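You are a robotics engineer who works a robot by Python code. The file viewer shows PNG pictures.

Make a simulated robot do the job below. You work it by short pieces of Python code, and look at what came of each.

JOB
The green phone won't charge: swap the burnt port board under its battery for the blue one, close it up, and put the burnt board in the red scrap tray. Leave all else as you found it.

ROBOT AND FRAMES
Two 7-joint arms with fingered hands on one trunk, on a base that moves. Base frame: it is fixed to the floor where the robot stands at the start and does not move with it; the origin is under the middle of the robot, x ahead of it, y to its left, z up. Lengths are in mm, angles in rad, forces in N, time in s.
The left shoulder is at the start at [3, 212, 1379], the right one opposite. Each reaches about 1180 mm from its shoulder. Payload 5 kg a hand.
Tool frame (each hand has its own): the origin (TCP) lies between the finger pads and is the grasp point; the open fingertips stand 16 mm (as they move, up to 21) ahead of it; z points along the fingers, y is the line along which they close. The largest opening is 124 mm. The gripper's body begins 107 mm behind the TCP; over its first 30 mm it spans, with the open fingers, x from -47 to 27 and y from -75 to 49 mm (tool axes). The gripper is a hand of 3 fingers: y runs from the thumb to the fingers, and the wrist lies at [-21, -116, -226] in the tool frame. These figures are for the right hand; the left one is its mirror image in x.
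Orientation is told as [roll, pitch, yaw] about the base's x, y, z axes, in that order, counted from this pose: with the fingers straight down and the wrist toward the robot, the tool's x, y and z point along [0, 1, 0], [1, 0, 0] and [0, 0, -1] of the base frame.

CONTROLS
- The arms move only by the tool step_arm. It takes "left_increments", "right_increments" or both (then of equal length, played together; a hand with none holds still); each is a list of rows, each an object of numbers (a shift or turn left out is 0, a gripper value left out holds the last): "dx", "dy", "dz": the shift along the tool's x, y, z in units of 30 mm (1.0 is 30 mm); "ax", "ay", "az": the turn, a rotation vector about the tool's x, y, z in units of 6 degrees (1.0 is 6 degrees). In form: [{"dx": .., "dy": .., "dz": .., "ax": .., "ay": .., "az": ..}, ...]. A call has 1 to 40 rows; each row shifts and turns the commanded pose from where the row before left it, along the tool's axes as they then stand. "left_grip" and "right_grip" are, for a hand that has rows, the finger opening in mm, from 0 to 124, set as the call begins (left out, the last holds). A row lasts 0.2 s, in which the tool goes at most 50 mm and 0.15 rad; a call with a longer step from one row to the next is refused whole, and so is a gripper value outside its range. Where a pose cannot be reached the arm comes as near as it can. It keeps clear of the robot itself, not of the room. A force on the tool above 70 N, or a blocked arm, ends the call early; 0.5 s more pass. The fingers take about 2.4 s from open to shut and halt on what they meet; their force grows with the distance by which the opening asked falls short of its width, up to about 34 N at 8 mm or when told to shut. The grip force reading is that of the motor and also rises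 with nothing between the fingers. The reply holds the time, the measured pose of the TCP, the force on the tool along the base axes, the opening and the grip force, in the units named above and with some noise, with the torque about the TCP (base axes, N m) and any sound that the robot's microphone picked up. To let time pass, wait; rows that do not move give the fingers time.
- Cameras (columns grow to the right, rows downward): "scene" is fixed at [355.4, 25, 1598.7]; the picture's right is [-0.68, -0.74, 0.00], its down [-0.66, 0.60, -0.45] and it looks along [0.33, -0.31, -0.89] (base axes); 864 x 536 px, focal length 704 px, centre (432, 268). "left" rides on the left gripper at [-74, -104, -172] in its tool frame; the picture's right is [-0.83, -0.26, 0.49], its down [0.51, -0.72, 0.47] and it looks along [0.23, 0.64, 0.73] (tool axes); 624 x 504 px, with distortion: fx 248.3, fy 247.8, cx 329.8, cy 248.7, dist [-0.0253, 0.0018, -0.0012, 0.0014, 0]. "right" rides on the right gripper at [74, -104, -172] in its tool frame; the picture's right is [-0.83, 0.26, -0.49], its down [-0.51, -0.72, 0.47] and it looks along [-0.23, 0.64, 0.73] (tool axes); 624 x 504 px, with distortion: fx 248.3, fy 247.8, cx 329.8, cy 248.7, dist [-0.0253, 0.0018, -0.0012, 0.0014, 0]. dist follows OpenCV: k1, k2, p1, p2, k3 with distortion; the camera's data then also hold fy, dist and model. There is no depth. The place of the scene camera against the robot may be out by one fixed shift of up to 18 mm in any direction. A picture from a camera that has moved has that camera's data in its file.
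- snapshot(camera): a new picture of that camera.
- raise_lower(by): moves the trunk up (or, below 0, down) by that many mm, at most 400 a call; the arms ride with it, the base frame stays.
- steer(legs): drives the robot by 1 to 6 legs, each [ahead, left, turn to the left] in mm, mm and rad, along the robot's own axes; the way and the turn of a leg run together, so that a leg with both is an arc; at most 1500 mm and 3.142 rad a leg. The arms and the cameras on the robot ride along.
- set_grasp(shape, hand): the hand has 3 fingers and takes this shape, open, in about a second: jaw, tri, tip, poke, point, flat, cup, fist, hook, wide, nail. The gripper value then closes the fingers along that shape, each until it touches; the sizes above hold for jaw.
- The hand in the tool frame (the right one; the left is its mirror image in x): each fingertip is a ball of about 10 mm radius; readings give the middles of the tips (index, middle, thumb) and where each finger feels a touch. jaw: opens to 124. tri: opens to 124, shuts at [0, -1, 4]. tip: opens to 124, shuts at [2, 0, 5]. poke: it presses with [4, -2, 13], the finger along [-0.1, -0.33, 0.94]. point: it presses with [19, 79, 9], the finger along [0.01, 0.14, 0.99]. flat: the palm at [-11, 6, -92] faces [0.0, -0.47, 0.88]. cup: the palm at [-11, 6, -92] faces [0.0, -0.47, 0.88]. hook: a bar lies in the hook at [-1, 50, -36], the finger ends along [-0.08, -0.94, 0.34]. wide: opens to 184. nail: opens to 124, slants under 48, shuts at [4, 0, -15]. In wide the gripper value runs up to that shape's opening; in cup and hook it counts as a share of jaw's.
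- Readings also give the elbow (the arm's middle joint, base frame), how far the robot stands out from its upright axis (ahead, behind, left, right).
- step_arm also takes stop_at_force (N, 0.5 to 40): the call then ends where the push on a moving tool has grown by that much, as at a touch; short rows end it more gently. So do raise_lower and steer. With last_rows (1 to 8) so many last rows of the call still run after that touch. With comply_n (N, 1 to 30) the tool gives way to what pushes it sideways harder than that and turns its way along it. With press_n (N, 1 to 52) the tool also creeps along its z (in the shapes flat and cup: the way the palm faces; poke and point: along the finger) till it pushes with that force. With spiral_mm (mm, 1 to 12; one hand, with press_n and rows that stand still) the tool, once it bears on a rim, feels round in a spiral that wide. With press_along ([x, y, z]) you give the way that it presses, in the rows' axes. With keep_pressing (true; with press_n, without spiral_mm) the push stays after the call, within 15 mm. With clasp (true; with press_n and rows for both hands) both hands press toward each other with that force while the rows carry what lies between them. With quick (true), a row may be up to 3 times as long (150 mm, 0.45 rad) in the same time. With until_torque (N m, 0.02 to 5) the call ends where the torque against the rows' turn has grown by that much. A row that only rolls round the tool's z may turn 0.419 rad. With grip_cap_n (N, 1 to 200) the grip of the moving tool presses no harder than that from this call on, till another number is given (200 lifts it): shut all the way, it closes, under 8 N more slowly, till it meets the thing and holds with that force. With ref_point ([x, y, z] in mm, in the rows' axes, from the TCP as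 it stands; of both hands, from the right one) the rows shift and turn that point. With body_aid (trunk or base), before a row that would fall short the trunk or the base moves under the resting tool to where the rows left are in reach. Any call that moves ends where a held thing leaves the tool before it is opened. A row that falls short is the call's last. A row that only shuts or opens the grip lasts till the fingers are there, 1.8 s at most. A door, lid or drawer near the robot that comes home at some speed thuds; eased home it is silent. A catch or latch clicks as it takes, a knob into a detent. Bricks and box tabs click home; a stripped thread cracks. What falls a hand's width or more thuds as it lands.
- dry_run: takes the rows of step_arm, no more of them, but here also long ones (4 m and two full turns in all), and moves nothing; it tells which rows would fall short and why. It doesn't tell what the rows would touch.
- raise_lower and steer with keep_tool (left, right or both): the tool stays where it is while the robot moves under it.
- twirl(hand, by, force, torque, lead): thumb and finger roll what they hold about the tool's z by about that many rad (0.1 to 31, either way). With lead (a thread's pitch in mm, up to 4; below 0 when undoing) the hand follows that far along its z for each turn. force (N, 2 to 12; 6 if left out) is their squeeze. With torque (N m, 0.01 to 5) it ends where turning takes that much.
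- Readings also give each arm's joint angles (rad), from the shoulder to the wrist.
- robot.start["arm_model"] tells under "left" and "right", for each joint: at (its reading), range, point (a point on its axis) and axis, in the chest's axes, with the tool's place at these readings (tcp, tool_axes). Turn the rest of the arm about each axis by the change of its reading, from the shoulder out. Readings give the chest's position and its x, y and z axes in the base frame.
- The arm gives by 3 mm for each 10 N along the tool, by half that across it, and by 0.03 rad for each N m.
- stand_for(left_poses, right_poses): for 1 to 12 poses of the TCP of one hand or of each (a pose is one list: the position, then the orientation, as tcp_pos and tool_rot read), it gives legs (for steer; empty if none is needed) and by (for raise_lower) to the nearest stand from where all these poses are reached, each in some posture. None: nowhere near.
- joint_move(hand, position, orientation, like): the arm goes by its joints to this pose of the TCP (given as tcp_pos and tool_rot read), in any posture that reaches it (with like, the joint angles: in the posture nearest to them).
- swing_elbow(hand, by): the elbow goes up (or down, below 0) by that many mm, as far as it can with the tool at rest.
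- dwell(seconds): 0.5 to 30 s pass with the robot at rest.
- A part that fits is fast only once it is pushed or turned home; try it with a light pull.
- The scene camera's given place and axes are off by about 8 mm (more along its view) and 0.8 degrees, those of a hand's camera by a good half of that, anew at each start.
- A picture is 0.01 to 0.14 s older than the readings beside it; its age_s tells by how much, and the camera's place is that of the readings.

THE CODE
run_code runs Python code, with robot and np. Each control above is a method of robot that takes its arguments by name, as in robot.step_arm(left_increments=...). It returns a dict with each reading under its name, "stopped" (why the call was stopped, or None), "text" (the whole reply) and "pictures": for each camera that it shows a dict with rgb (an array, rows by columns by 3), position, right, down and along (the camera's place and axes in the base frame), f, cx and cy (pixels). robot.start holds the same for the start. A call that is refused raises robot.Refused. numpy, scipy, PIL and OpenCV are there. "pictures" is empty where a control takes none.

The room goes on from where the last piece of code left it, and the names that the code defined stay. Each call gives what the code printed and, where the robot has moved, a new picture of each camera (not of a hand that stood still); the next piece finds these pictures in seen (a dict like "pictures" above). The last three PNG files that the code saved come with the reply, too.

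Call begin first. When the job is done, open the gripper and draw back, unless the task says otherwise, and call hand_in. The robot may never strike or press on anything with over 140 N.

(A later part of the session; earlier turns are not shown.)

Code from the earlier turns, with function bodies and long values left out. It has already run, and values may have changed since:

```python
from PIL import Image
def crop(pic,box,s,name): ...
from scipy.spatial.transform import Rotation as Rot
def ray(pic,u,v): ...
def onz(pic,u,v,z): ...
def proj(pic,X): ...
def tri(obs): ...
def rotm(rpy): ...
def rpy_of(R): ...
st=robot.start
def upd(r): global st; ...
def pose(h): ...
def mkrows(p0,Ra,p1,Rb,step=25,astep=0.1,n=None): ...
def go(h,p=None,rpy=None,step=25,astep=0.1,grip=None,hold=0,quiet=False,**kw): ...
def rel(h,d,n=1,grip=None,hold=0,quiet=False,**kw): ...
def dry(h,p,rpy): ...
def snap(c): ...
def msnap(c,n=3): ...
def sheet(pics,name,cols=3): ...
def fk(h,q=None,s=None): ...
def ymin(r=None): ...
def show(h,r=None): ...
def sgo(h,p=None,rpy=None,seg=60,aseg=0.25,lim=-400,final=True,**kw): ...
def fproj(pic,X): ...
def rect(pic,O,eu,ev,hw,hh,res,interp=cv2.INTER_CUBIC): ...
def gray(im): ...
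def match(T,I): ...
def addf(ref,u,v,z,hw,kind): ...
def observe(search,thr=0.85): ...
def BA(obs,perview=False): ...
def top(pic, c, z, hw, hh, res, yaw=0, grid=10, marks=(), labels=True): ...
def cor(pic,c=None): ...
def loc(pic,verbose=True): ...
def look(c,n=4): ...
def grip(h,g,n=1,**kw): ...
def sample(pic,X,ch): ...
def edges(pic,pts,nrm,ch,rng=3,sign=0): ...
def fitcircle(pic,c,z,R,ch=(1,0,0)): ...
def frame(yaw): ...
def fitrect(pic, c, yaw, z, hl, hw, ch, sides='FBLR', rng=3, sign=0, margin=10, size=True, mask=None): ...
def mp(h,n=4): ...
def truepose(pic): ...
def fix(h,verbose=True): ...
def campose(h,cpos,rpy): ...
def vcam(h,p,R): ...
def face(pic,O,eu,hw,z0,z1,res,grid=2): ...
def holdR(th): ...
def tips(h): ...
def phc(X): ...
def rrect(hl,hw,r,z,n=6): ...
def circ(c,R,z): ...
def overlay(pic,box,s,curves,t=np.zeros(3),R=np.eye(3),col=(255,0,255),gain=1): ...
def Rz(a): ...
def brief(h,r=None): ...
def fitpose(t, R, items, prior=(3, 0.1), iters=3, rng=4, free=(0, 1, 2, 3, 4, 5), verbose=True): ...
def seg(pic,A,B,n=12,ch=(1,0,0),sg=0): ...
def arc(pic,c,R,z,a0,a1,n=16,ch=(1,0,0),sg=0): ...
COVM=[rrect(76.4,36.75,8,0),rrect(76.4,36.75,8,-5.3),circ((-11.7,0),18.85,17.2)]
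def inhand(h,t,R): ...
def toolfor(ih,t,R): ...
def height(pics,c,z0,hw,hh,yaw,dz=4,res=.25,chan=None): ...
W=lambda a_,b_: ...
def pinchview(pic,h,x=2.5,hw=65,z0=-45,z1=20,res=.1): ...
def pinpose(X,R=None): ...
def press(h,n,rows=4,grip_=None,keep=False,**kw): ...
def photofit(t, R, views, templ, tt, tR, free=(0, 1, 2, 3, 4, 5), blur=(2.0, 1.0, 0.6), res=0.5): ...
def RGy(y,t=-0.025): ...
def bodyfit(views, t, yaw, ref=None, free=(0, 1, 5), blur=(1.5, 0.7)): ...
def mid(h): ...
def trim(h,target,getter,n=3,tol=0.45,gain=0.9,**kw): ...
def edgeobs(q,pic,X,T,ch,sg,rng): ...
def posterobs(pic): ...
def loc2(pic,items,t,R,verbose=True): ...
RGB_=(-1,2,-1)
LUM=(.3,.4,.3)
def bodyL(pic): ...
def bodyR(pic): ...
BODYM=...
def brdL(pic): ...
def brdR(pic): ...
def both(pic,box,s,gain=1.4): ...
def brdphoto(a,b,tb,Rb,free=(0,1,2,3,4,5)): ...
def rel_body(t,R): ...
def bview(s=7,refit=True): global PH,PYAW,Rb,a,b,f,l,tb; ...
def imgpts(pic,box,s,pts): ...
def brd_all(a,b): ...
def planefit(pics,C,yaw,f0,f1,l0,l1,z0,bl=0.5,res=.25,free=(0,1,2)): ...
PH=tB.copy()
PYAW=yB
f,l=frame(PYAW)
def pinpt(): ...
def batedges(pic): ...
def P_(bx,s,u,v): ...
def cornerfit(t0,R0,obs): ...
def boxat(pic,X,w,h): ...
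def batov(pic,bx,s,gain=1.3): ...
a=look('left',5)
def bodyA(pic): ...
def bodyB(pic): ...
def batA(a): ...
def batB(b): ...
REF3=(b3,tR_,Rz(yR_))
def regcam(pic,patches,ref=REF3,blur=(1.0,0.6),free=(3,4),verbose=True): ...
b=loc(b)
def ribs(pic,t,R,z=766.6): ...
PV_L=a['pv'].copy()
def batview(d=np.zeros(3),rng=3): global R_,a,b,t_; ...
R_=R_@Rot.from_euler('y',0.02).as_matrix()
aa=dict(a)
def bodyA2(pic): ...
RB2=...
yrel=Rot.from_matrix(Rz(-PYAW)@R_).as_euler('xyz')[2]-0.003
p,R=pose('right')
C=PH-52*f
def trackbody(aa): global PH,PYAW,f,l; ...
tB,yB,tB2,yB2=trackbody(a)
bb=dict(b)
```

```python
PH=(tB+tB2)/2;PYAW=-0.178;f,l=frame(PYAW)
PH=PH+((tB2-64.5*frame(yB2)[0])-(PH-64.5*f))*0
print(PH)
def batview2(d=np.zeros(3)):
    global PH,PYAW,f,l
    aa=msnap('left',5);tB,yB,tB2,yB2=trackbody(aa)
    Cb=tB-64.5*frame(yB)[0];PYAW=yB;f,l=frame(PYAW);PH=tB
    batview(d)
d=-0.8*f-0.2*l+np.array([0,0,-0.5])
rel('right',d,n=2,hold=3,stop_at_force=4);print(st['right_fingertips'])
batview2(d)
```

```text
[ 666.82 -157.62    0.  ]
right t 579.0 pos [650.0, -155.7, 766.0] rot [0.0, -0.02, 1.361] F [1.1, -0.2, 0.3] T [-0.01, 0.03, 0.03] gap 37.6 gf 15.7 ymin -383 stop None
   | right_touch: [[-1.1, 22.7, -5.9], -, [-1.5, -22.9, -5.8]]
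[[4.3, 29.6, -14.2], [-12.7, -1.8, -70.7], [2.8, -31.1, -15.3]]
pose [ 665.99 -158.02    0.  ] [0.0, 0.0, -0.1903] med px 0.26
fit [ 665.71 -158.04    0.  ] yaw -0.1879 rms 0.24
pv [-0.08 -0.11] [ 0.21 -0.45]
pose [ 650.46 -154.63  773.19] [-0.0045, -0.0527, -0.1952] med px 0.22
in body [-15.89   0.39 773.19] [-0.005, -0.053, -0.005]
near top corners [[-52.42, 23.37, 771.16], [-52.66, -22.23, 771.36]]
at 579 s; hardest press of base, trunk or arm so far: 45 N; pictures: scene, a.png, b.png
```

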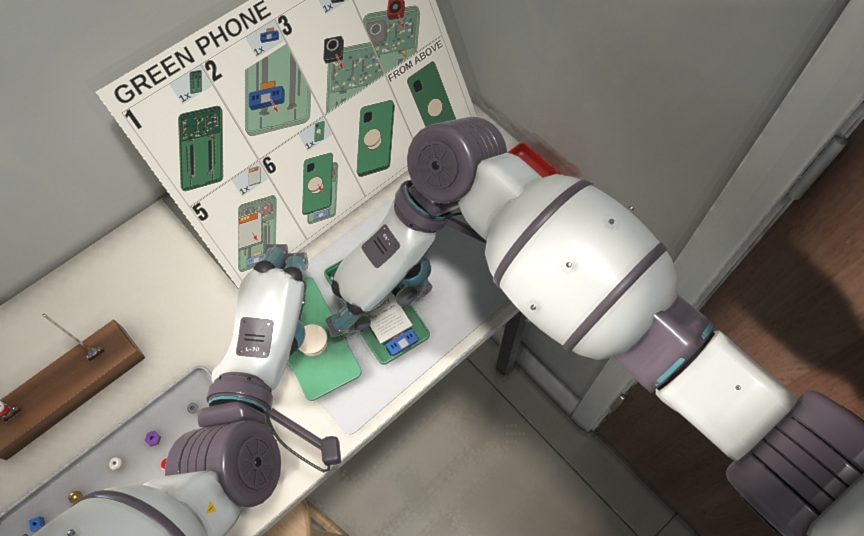

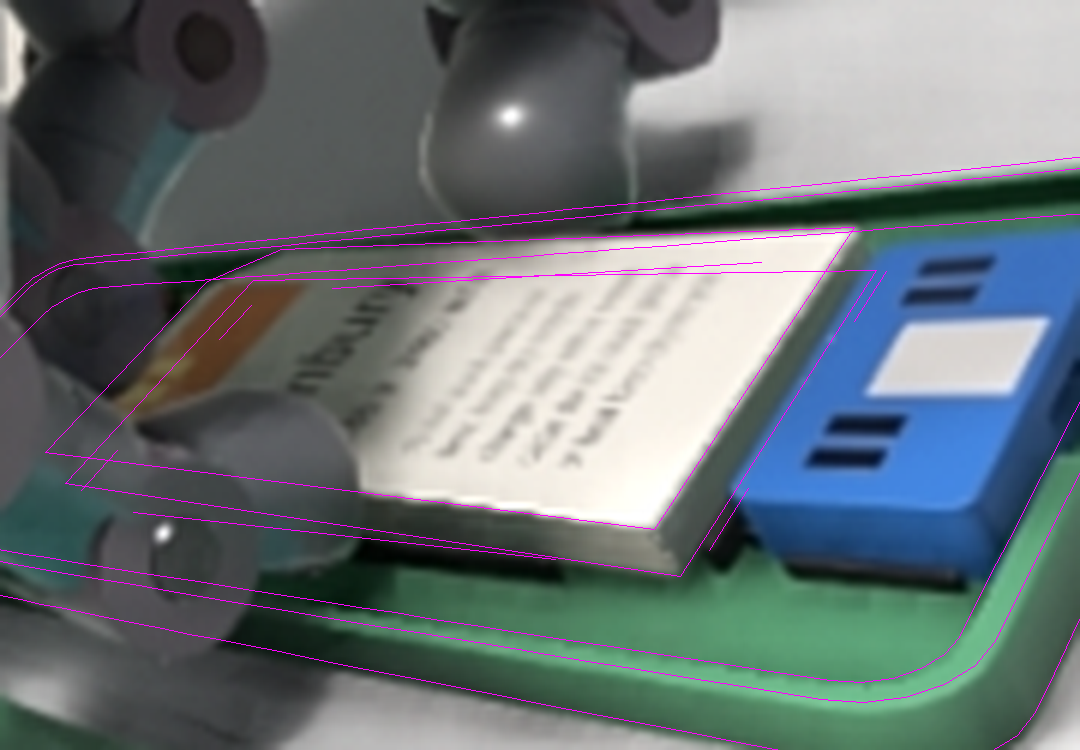

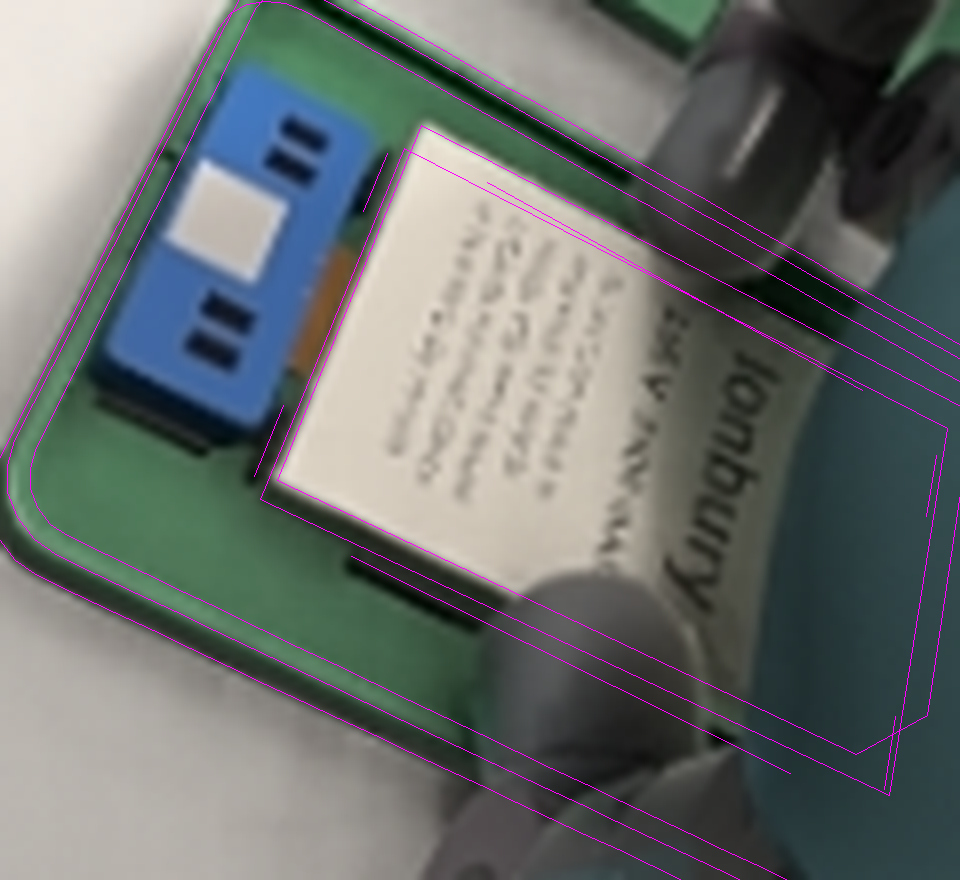

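```python
rel('right',[0,0,-1.3],n=2,hold=1,stop_at_force=4);print(st['right_fingertips'])
grip('right',45,n=5);show('right');print(st['right_fingertips'])
R_=Rz(PYAW);t_=PH-15.9*f+[0,0,771.5]
batview2()
```

```text
right t 579.8 pos [650.0, -156.1, 764.9] rot [0.0, -0.02, 1.361] F [0.6, 0.3, 1.2] T [-0.02, 0.03, 0.07] gap 37.7 gf 16.0 ymin -383 stop None
   | right_touch: [[-1.2, 22.3, -5.2], -, [-2.4, -22.9, -5.6]]
[[4.3, 29.6, -14.2], [-12.7, -1.8, -70.7], [2.8, -31.1, -15.3]]
right t 581.6 pos [650.0, -156.2, 764.8] rot [0.0, -0.02, 1.36] F [-0.9, -0.1, 0.3] T [-0.03, 0.0, -0.01] gap 45.0 gf 0.1 ymin -383 stop None
[[3.6, 32.0, -14.2], [-13.4, -3.7, -57.5], [2.8, -34.3, -16.6]]
pose [ 666.04 -158.21    0.  ] [0.0, 0.0, -0.1914] med px 0.29
fit [ 665.71 -158.3     0.  ] yaw -0.1905 rms 0.24
pv [-0.07 -0.11] [0.38 0.11]
pose [ 650.47 -154.69  771.75] [-0.0053, -0.0114, -0.1828] med px 0.23
in body [-15.96   0.49 771.75] [-0.005, -0.011, 0.009]
near top corners [[-52.85, 22.98, 771.21], [-52.46, -22.62, 771.45]]
at 582 s; hardest press of base, trunk or arm so far: 45 N; pictures: scene, right, a.png, b.png
```

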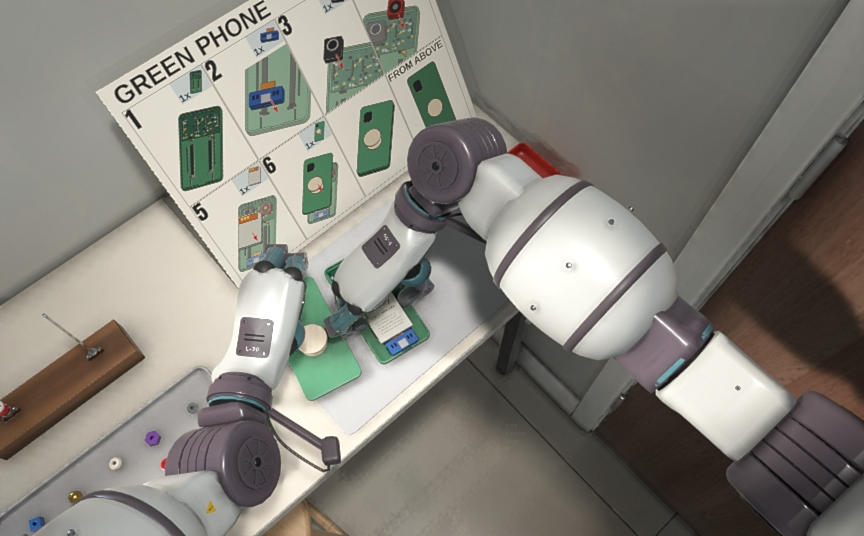

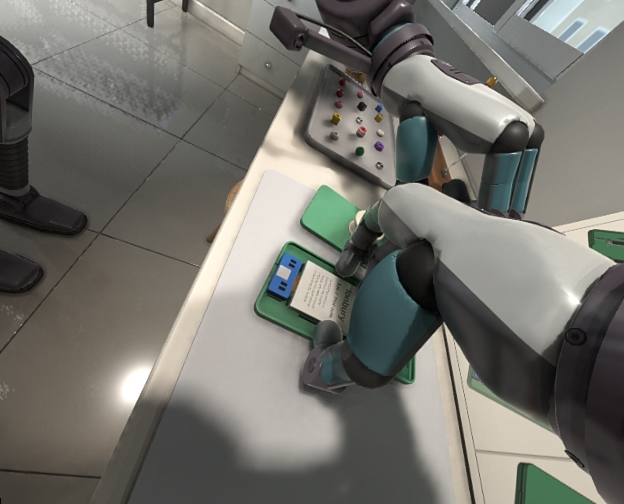

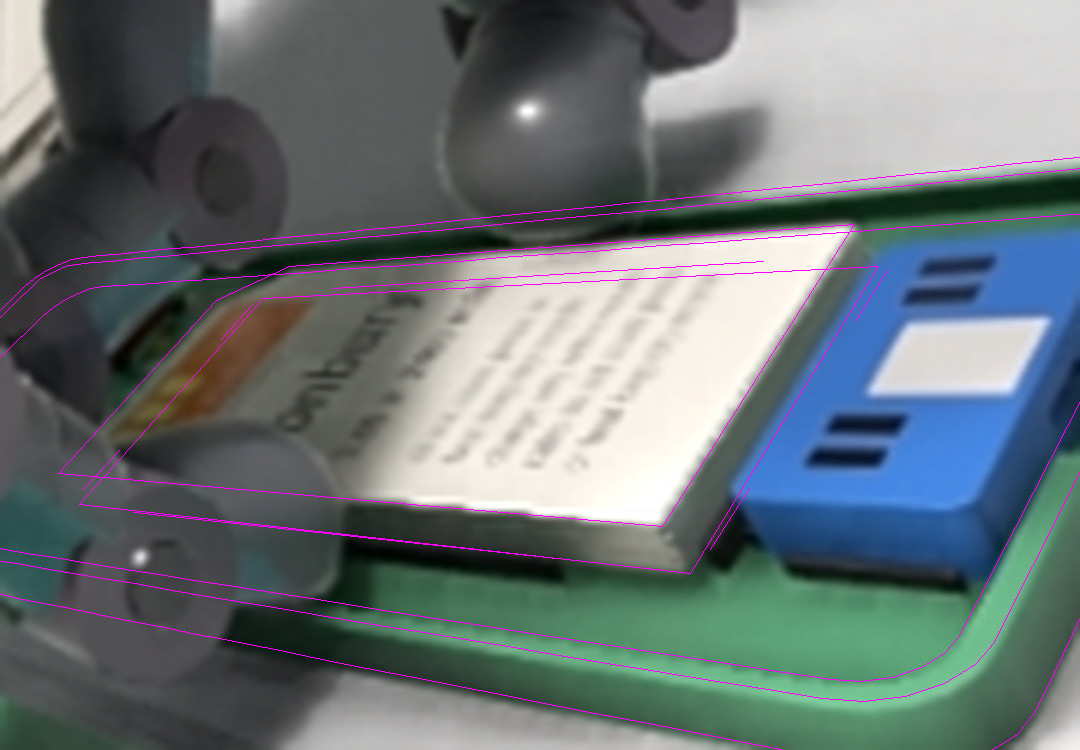

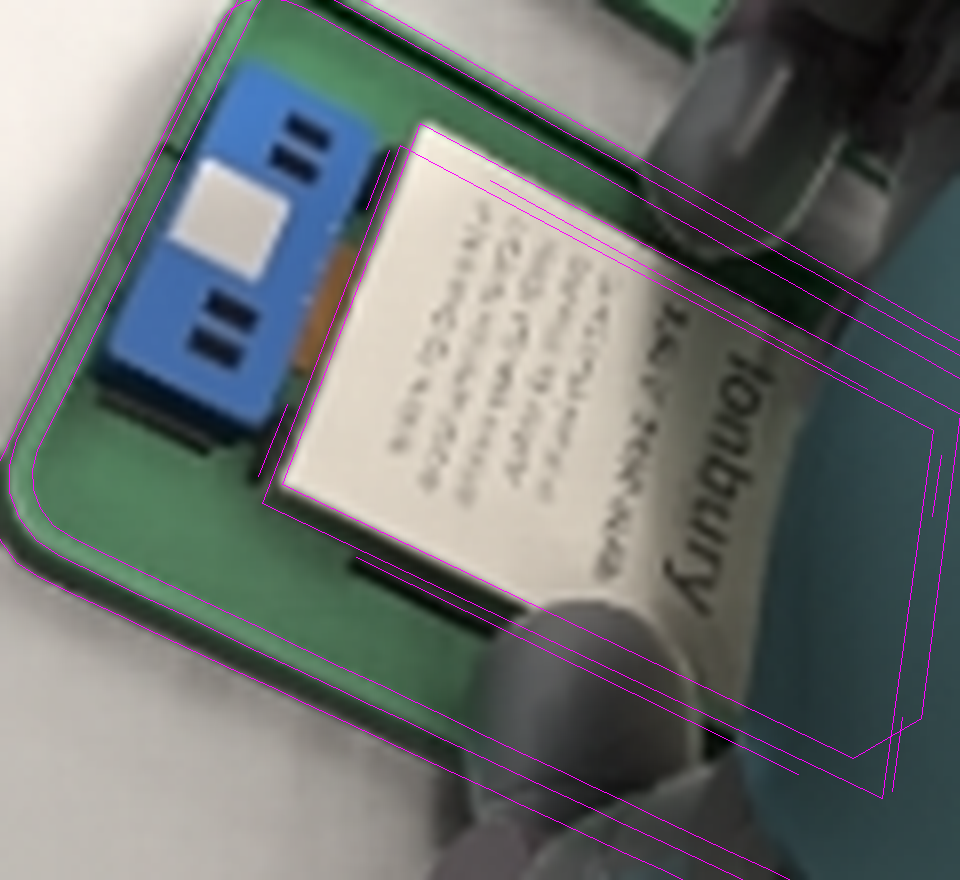

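```python
rel('right',[0,0,10],n=4,hold=0,quiet=True)
rel('right',[0,0,35],n=3,hold=1)
p,R=pose('right')
sgo('right',p+np.array([0,-15,0]),RGy(-0.2),aseg=0.2)
sgo('right',[650,-265,805],RGy(-0.2));upd(robot.dwell(seconds=0.5))
v1=look('right',5)
go('right',[720,-250,805],step=15,hold=3);v2=look('right',5)
a=look('left',5)
tB,yB=bodyfit([(v1,(28,70,-30,30),767),(v1,(-71.5,-58,-16,16),772.1)],PH,PYAW,REF3)
PH=tB;PYAW=yB;f,l=frame(PYAW)
for pp in ([v1,v2],[a,v1],[a,v2]):
    planefit(pp,PH-15.9*f,PYAW,-30,33,-17,20,771.5);planefit(pp,PH-64.5*f,PYAW,-7,6,-16,16,772.1,free=(0,))
sheet([top(v,PH,771.5,45,82,0.17,PYAW,10) for v in (v1,v2)],'a.png',2)
crop(np.clip(a['rgb']*1.4,0,255).astype(np.uint8),(380,240,624,380),5,'b.png')
```

```text
right t 584.1 pos [650.1, -157.4, 807.2] rot [0.0, -0.02, 1.36] F [-0.1, -0.6, 1.4] T [0.01, -0.01, 0.02] gap 45.0 gf 0.1 ymin -390 stop None
right t 592.3 pos [648.9, -172.8, 808.3] rot [0.002, -0.029, -0.203] F [0.0, 0.9, 0.4] T [0.02, 0.0, -0.02] gap 45.0 gf 0.0 ymin -267 stop None
right t 594.7 pos [650.0, -265.2, 805.1] rot [0.002, -0.027, -0.196] F [0.6, -0.1, 0.3] T [-0.02, 0.01, 0.0] gap 45.0 gf 0.0 ymin -340 stop None
loc n 18 med px 0.04 [-0.2  -0.72 -1.  ] [0.08 0.07 0.13]
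right t 596.8 pos [719.4, -250.0, 804.4] rot [0.0, -0.028, -0.197] F [-0.2, 0.8, -0.9] T [-0.01, -0.01, -0.03] gap 45.0 gf 0.1 ymin -323 stop None
loc n 16 med px 0.06 [-1.58  0.18 -1.06] [ 0.07 -0.    0.08]
loc n 8 med px 0.04 [-0.18  0.6  -0.23] [-0.06  0.01  0.06]
fit [ 665.99 -158.39    0.  ] yaw -0.1919 rms 0.16
z 772.59 slope_l -0.000 slope_f -0.013 rms 0.18
z 771.14 slope_l 0.000 slope_f 0.000 rms 0.83
z 772.25 slope_l 0.002 slope_f -0.003 rms 0.24
z 772.11 slope_l 0.000 slope_f 0.000 rms 0.13
z 772.43 slope_l 0.002 slope_f -0.004 rms 0.24
z 770.74 slope_l 0.000 slope_f 0.000 rms 0.67
at 597 s; hardest press of base, trunk or arm so far: 45 N; pictures: scene, right, a.png, b.png
```

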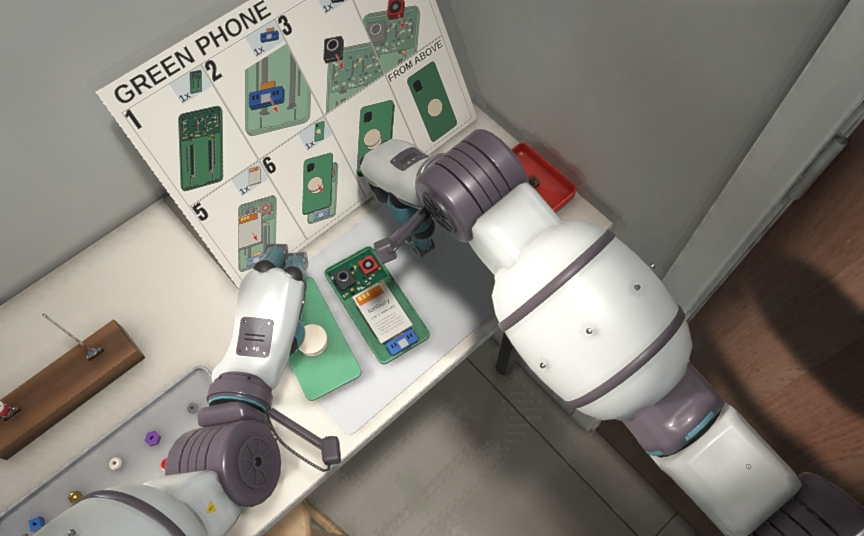

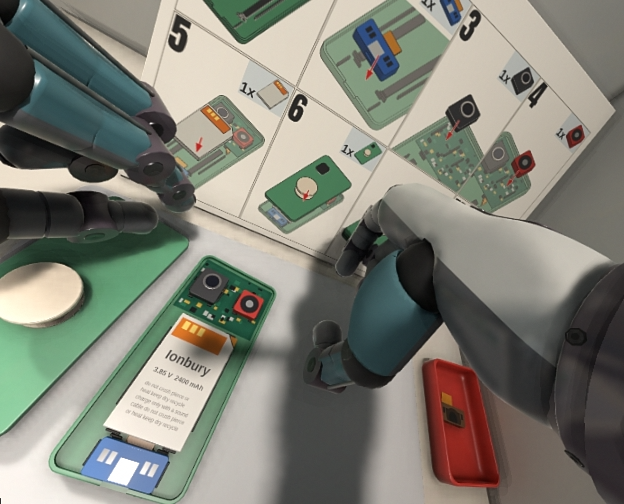

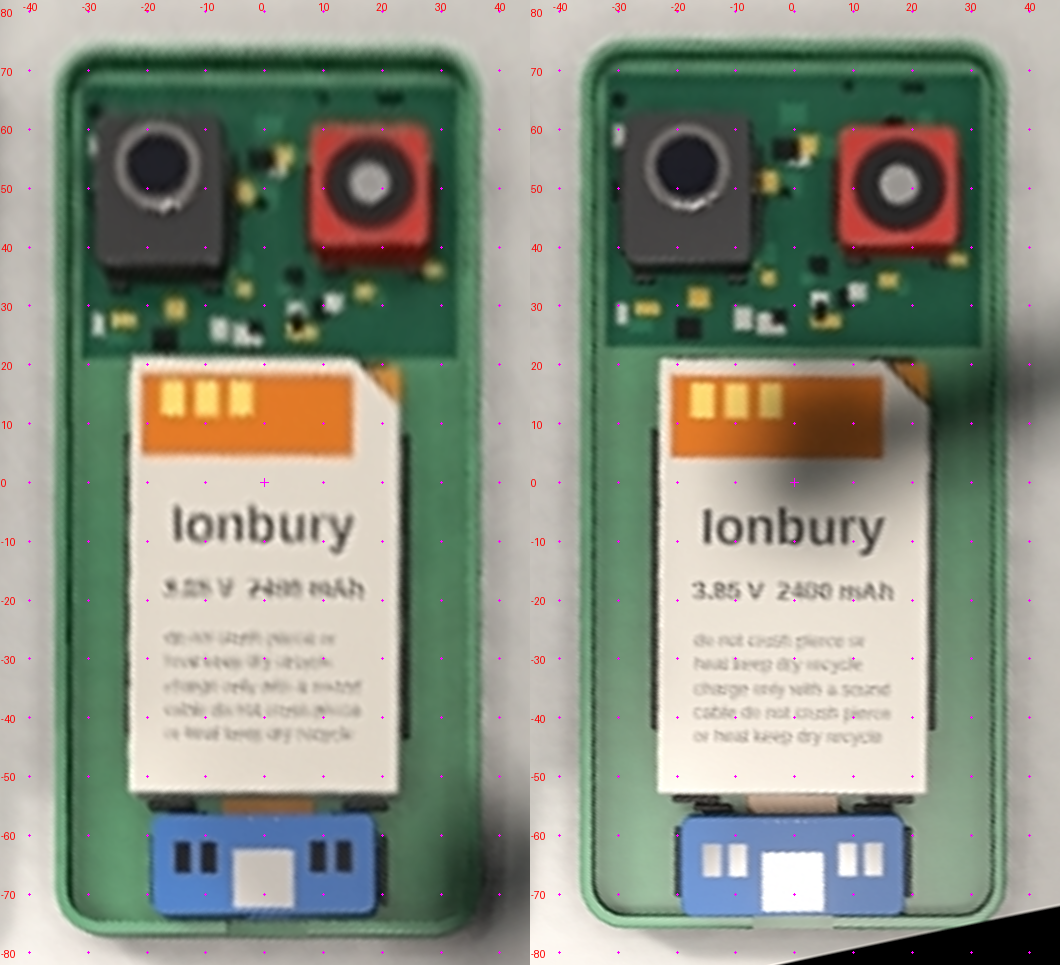

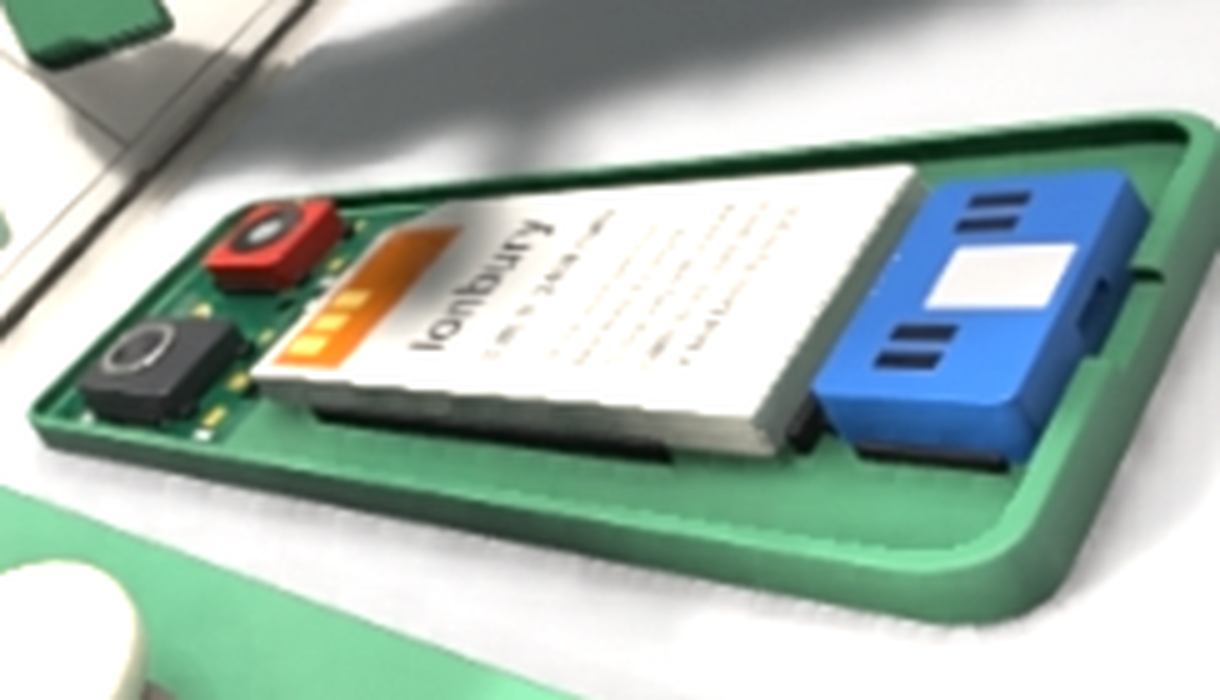

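```python
go('right',[670,-235,830],step=20,hold=0)
upd(robot.set_grasp(shape='poke',hand='right'))
RP=RGy(PYAW,0);PB=np.array([3.8,5.5,4.7])
tgt=PH-15.9*f
go('right',tgt+[0,0,815]-RP@PB,RP,step=20,hold=1)
go('right',tgt+[0,0,789]-RP@PB,RP,step=8,hold=3)
fix('right');print(phc(tips('right'))[0])
a0=msnap('left',4)
rel('right',[0,0,-8],n=8,hold=1,stop_at_force=3.5);fix('right');print(phc(tips('right'))[0])
press('right',9,rows=8);fix('right');print(phc(tips('right'))[0])
a=msnap('left',4)
press('right',1.5,rows=8)
rel('right',[0,0,4],n=4,hold=1)
rel('right',[0,0,50],n=3,hold=1)
sheet([np.array(Image.fromarray(np.clip(q['rgb']*1.4,0,255).astype(np.uint8)).crop((380,240,624,380)).resize((1220,700),Image.LANCZOS)) for q in (a0,a)],'a.png',1)
```

```text
right t 597.9 pos [669.8, -232.9, 831.7] rot [-0.001, -0.031, -0.196] F [-0.6, -1.1, -0.1] T [0.04, -0.04, 0.02] gap 45.0 gf 0.1 ymin -315 stop None
right t 601.1 pos [646.1, -158.4, 819.0] rot [0.003, 0.002, -0.198] F [-0.6, -0.5, 0.1] T [0.01, 0.02, -0.03] gap 0.1 gf 0.1 ymin -260 stop None
right t 602.5 pos [641.9, -158.9, 794.4] rot [0.001, 0.004, -0.187] F [0.2, -0.1, 0.6] T [0.01, -0.03, 0.0] gap 0.1 gf 0.1 ymin -260 stop None
fix right [ 642.79 -157.89  794.75] [0.001, 0.0035, -0.1885] read [641.9, -158.9, 794.4] [0.001, 0.004, -0.187]
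[-21.7    0.38 790.35]
right t 604.9 pos [643.6, -157.9, 787.6] rot [0.003, 0.004, -0.187] F [1.4, -0.1, 0.6] T [-0.01, 0.01, -0.05] gap 0.1 gf 0.0 ymin -259 stop stopped in row 9 (right hand): the force on the tool changed by as much as was asked; the commanded pose now lies on the row's line, as far along as the tool got
fix right [ 643.32 -157.43  788.72] [0.0011, 0.0041, -0.1888] read [643.6, -157.9, 787.6] [0.003, 0.004, -0.187]
[-21.17   0.83 784.12]
right t 606.7 pos [644.9, -157.1, 789.0] rot [0.003, -0.004, -0.19] F [-0.3, -1.0, 7.9] T [0.04, -0.07, -0.02] gap 0.1 gf 0.1 ymin -259 stop None
   | right_touch: [[7.7, 6.3, 15.3], -, -]
fix right [ 645.15 -157.23  788.26] [0.0037, -0.0042, -0.1887] read [644.9, -157.1, 789.0] [0.003, -0.004, -0.19]
[-19.37   1.39 783.68]
right t 608.8 pos [644.5, -156.9, 789.0] rot [0.002, -0.001, -0.189] F [-0.5, 0.1, 1.5] T [0.01, 0.0, 0.0] gap 0.1 gf 0.0 ymin -259 stop None
   | right_touch: [[8.2, 4.5, 14.9], -, -]
right t 610.7 pos [645.3, -157.6, 790.6] rot [0.002, -0.001, -0.189] F [0.9, 0.1, 1.1] T [0.03, 0.01, 0.02] gap 0.1 gf 0.1 ymin -260 stop None
right t 611.9 pos [644.3, -158.1, 839.3] rot [0.002, -0.001, -0.189] F [-0.3, 0.2, 1.1] T [0.02, -0.01, -0.01] gap 0.1 gf 0.0 ymin -261 stop None
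at 612 s; hardest press of base, trunk or arm so far: 45 N; pictures: scene, right, a.png
```

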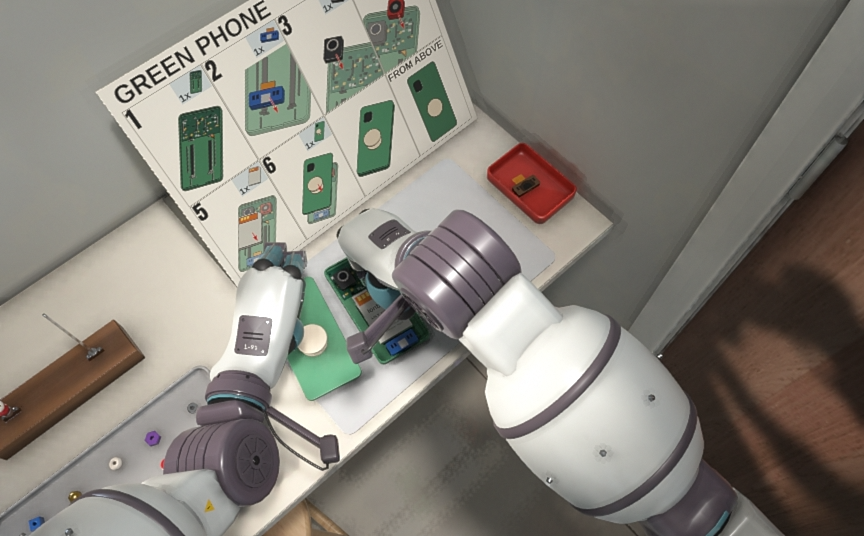

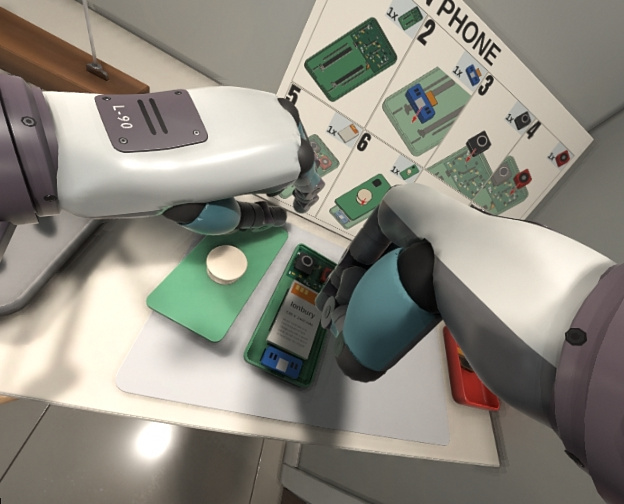

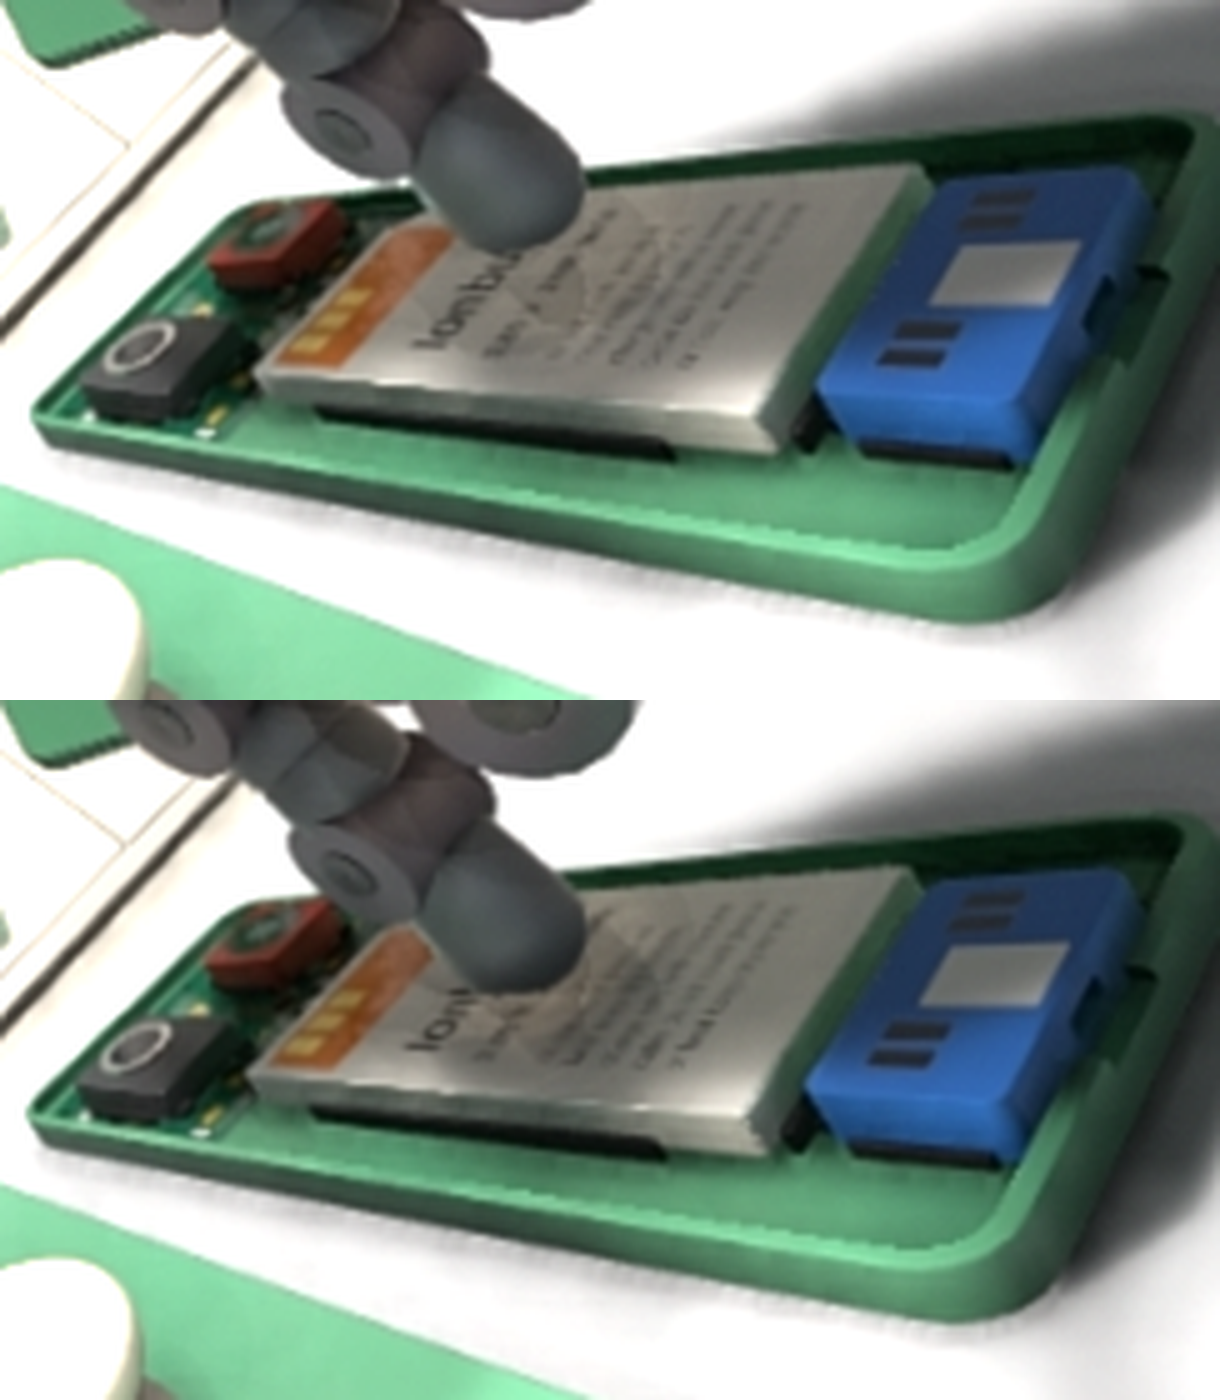

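```python
OBS2=pose('left')
rel('left',[-10,20,45],n=3,quiet=True)
go('left',[640,110,905],step=25,hold=1)
go('right',[665,-215,850],RGy(-0.2),step=20,hold=0,quiet=True)
upd(robot.set_grasp(shape='tri',hand='right'));grip('right',56,n=2,grip_cap_n=30);show('right');print(st['right_fingertips'])
go('right',[690,-235,830],step=20,hold=3);v1=look('right',5)
go('right',[700,-175,850],step=20,hold=3);v2=look('right',5)
print([ (len(c),np.round(c.min(0),1).tolist(),np.round(c.max(0),1).tolist()) for c in COVM])
sheet([top(v,(688,-68),769.1,50,90,0.2,-0.24,10) for v in (v1,v2)],'a.png',2)
```

```text
left t 616.2 pos [637.8, 110.2, 903.8] rot [0.053, -0.802, -0.87] F [-0.8, 0.0, -0.5] T [0.0, -0.02, -0.01] gap 7.0 gf 0.1 ymin -261 stop None
right t 620.7 pos [663.9, -215.3, 850.8] rot [-0.004, -0.022, -0.197] F [0.3, -0.3, -1.2] T [0.02, 0.0, -0.01] gap 57.1 gf 0.2 ymin -302 stop None
[[13.4, 37.6, 5.1], [-11.7, 37.9, 5.5], [0.2, -39.3, 4.0]]
right t 621.8 pos [690.5, -236.2, 829.1] rot [-0.004, -0.022, -0.197] F [-0.9, -0.6, 0.0] T [0.01, 0.02, -0.02] gap 57.0 gf 0.1 ymin -314 stop None
loc n 19 med px 0.05 [-0.11  0.66 -0.68] [-0.01  0.06 -0.04]
right t 623.3 pos [698.9, -174.2, 851.6] rot [-0.004, -0.022, -0.197] F [0.5, 0.3, -1.2] T [0.0, 0.0, 0.03] gap 57.0 gf 0.0 ymin -269 stop None
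loc n 20 med px 0.05 [-1.87 -0.26 -0.05] [-0.04 -0.04  0.01]
[(117, [-76.4, -36.8, 0.0], [76.4, 36.8, 0.0]), (117, [-76.4, -36.8, -5.3], [76.4, 36.8, -5.3]), (40, [-30.5, -18.8, 17.2], [7.2, 18.8, 17.2])]
at 623 s; hardest press of base, trunk or arm so far: 45 N; pictures: scene, right, left, a.png
```

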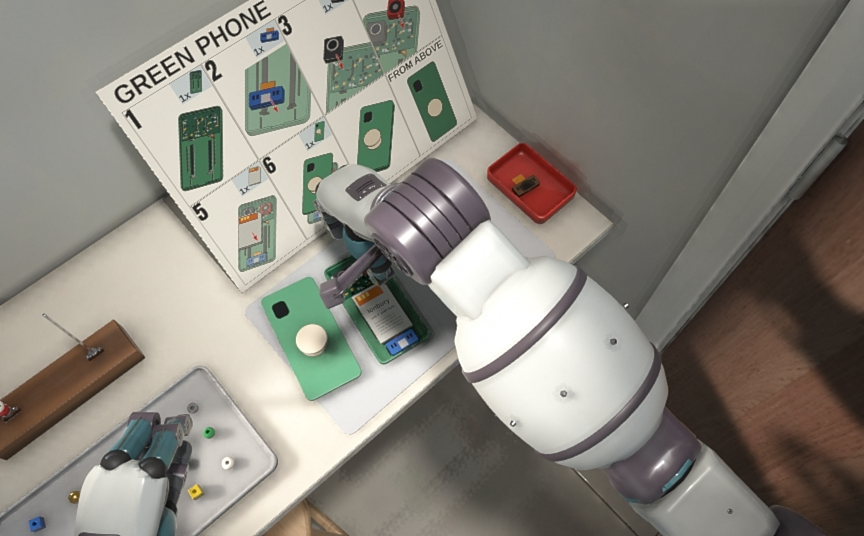

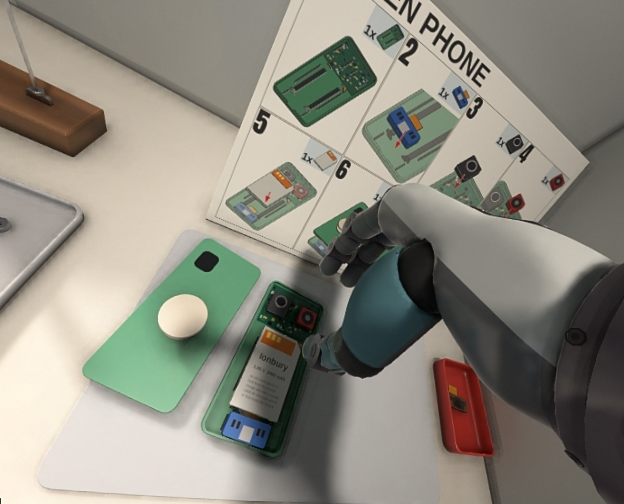

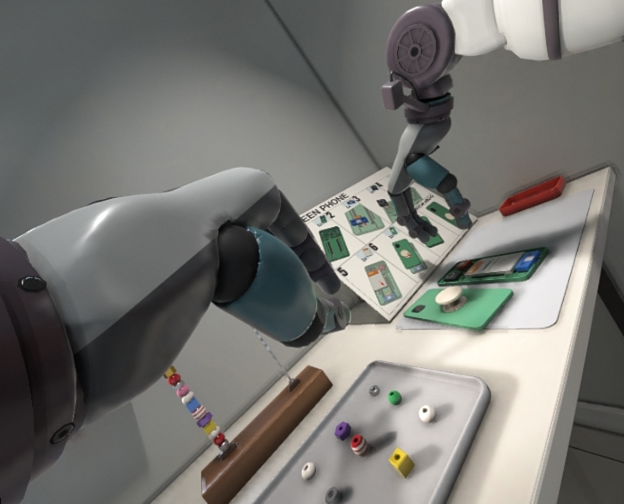

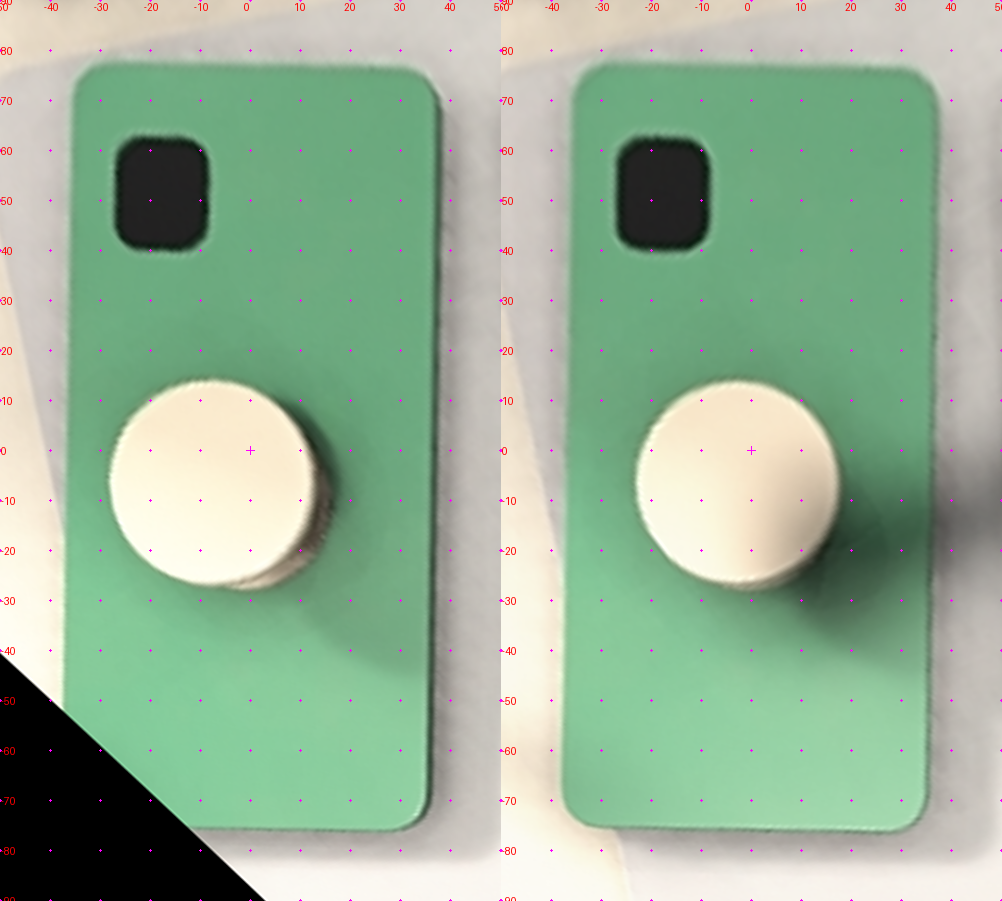

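```python
print(RGB_,LUM)
rc=fitrect(v2,(688,-68),-0.258,769.1,76.4,36.8,RGB_);print('cover v2',rc)
print('cover v1',fitrect(v1,rc[0],rc[1],769.1,76.4,36.8,RGB_,sides='FLR',size=False,mask=lambda s,x:(s!='L' or x>-40)))
CC=np.array([*rc[0],769.1]);CY=rc[1]
for v in (v1,v2): print('knob',fitcircle(v,(CC+Rz(CY)@[-11.7,0,0])[:2],786.3,18.85))
KN=CC+Rz(CY)@[-11.7,0,17.2];print(KN)
for v in (v1,v2):
    tB,yB=bodyfit([(v,(28,70,-30,30),767),(v,(-71.5,-58,-16,16),772.1)],PH,PYAW,REF3)
    print('rect',fitrect(v,tB,yB,767.7,76.2,36.75,RGB_))
Image.fromarray(top(v1,tB,767.7,45,85,0.17,yB,10)).save('a.png')
```

```text
(-1, 2, -1) (0.3, 0.4, 0.3)
cover v2 (array([688.69, -67.77]), np.float64(-0.2557), np.float64(76.54), np.float64(36.67), 'mad 0.07')
cover v1 (array([688.87, -68.05]), np.float64(-0.2558), np.float64(76.4), np.float64(36.8), 'mad 0.11')
knob (array([677.43, -64.81]), np.float64(18.914346141362746))
knob (array([677.49, -64.63]), np.float64(18.81160004789859))
[677.37 -64.81 786.3 ]
fit [ 665.57 -158.19    0.  ] yaw -0.1972 rms 0.63
rect (array([ 666.83, -158.  ]), np.float64(-0.1938), np.float64(77.02), np.float64(36.9), 'mad 0.07')
fit [ 664.72 -158.96    0.  ] yaw -0.2073 rms 0.87
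rect (array([ 666.6 , -158.06]), np.float64(-0.1957), np.float64(77.04), np.float64(37.09), 'mad 0.19')
at 623 s; hardest press of base, trunk or arm so far: 45 N; pictures: a.png
```

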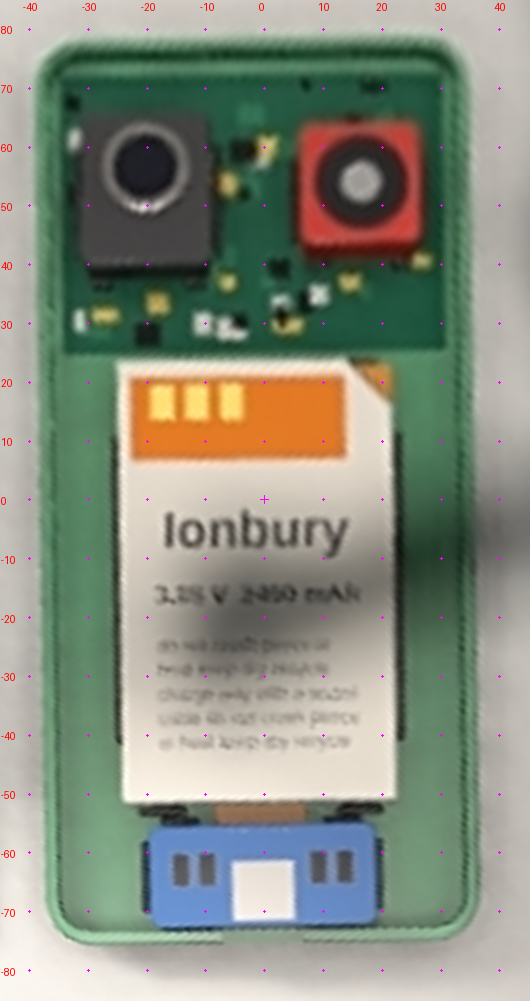

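```python
tB,yB=bodyfit([(v1,(28,70,-30,30),767)],np.array([667,-158,0]),-0.194,REF3)
PH=np.array([667.1,-158.1,0]);PYAW=-0.194;f,l=frame(PYAW)
RC=RGy(CY,0)
def kp(): 
    p,R=pose('right');return p+R@[0,0.8,0]
go('right',KN+[0,0,45]-RC@[0,.8,0],RC,step=20,hold=0)
go('right',KN+[0,0,22]-RC@[0,.8,0],RC,step=10,hold=3)
pic=trim('right',KN+[0,0,20],kp,n=2)
rel('right',[0,0,-14],n=5,hold=2,stop_at_force=4)
pic=trim('right',KN+[0,0,1.6],kp,n=3)
a=look('left')
crop(pic,(230,200,430,400),4.5,'a.png');crop(a,boxat(a,KN,50,45),9,'b.png');print(tips('right'))
```

```text
fit [ 665.62 -157.47    0.  ] yaw -0.2117 rms 0.65
right t 625.0 pos [679.2, -64.1, 829.5] rot [0.003, -0.006, -0.261] F [-0.3, -0.9, -1.1] T [0.02, -0.02, 0.01] gap 57.0 gf 0.0 ymin -266 stop None
right t 626.2 pos [675.6, -64.9, 809.5] rot [0.002, 0.004, -0.252] F [0.0, 0.7, -0.2] T [0.01, 0.03, 0.01] gap 57.0 gf 0.0 ymin -266 stop None
  err [ 1.04 -0.2  -3.81] F [0.0, 0.7, -0.2]
  err [ 0.32  0.63 -0.5 ] F [0.0, 0.1, -0.6]
  err [-0.13 -0.24 -0.93] F [-1.1, -0.1, -0.2] None
right t 629.4 pos [676.9, -65.2, 791.9] rot [0.002, 0.004, -0.252] F [0.2, -0.1, -0.2] T [0.01, -0.03, 0.01] gap 57.0 gf 0.1 ymin -269 stop None
  err [-0.18  0.2  -4.29] F [0.2, -0.1, -0.2]
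  err [ 0.03 -0.88  0.2 ] F [-0.3, -0.3, -0.4]
  err [ 0.79 -0.41  0.45] F [-0.1, -0.3, -0.4]
  err [ 0.04  0.23 -0.51] F [0.3, -0.6, 0.4] None
loc n 17 med px 0.05 [-0.25  0.49  0.14] [-0.12  0.08  0.02]
[[716.2  -63.59 783.47]
 [710.31 -85.62 782.75]
 [638.53 -54.83 784.56]]
at 632 s; hardest press of base, trunk or arm so far: 45 N; pictures: scene, right, a.png, b.png
```

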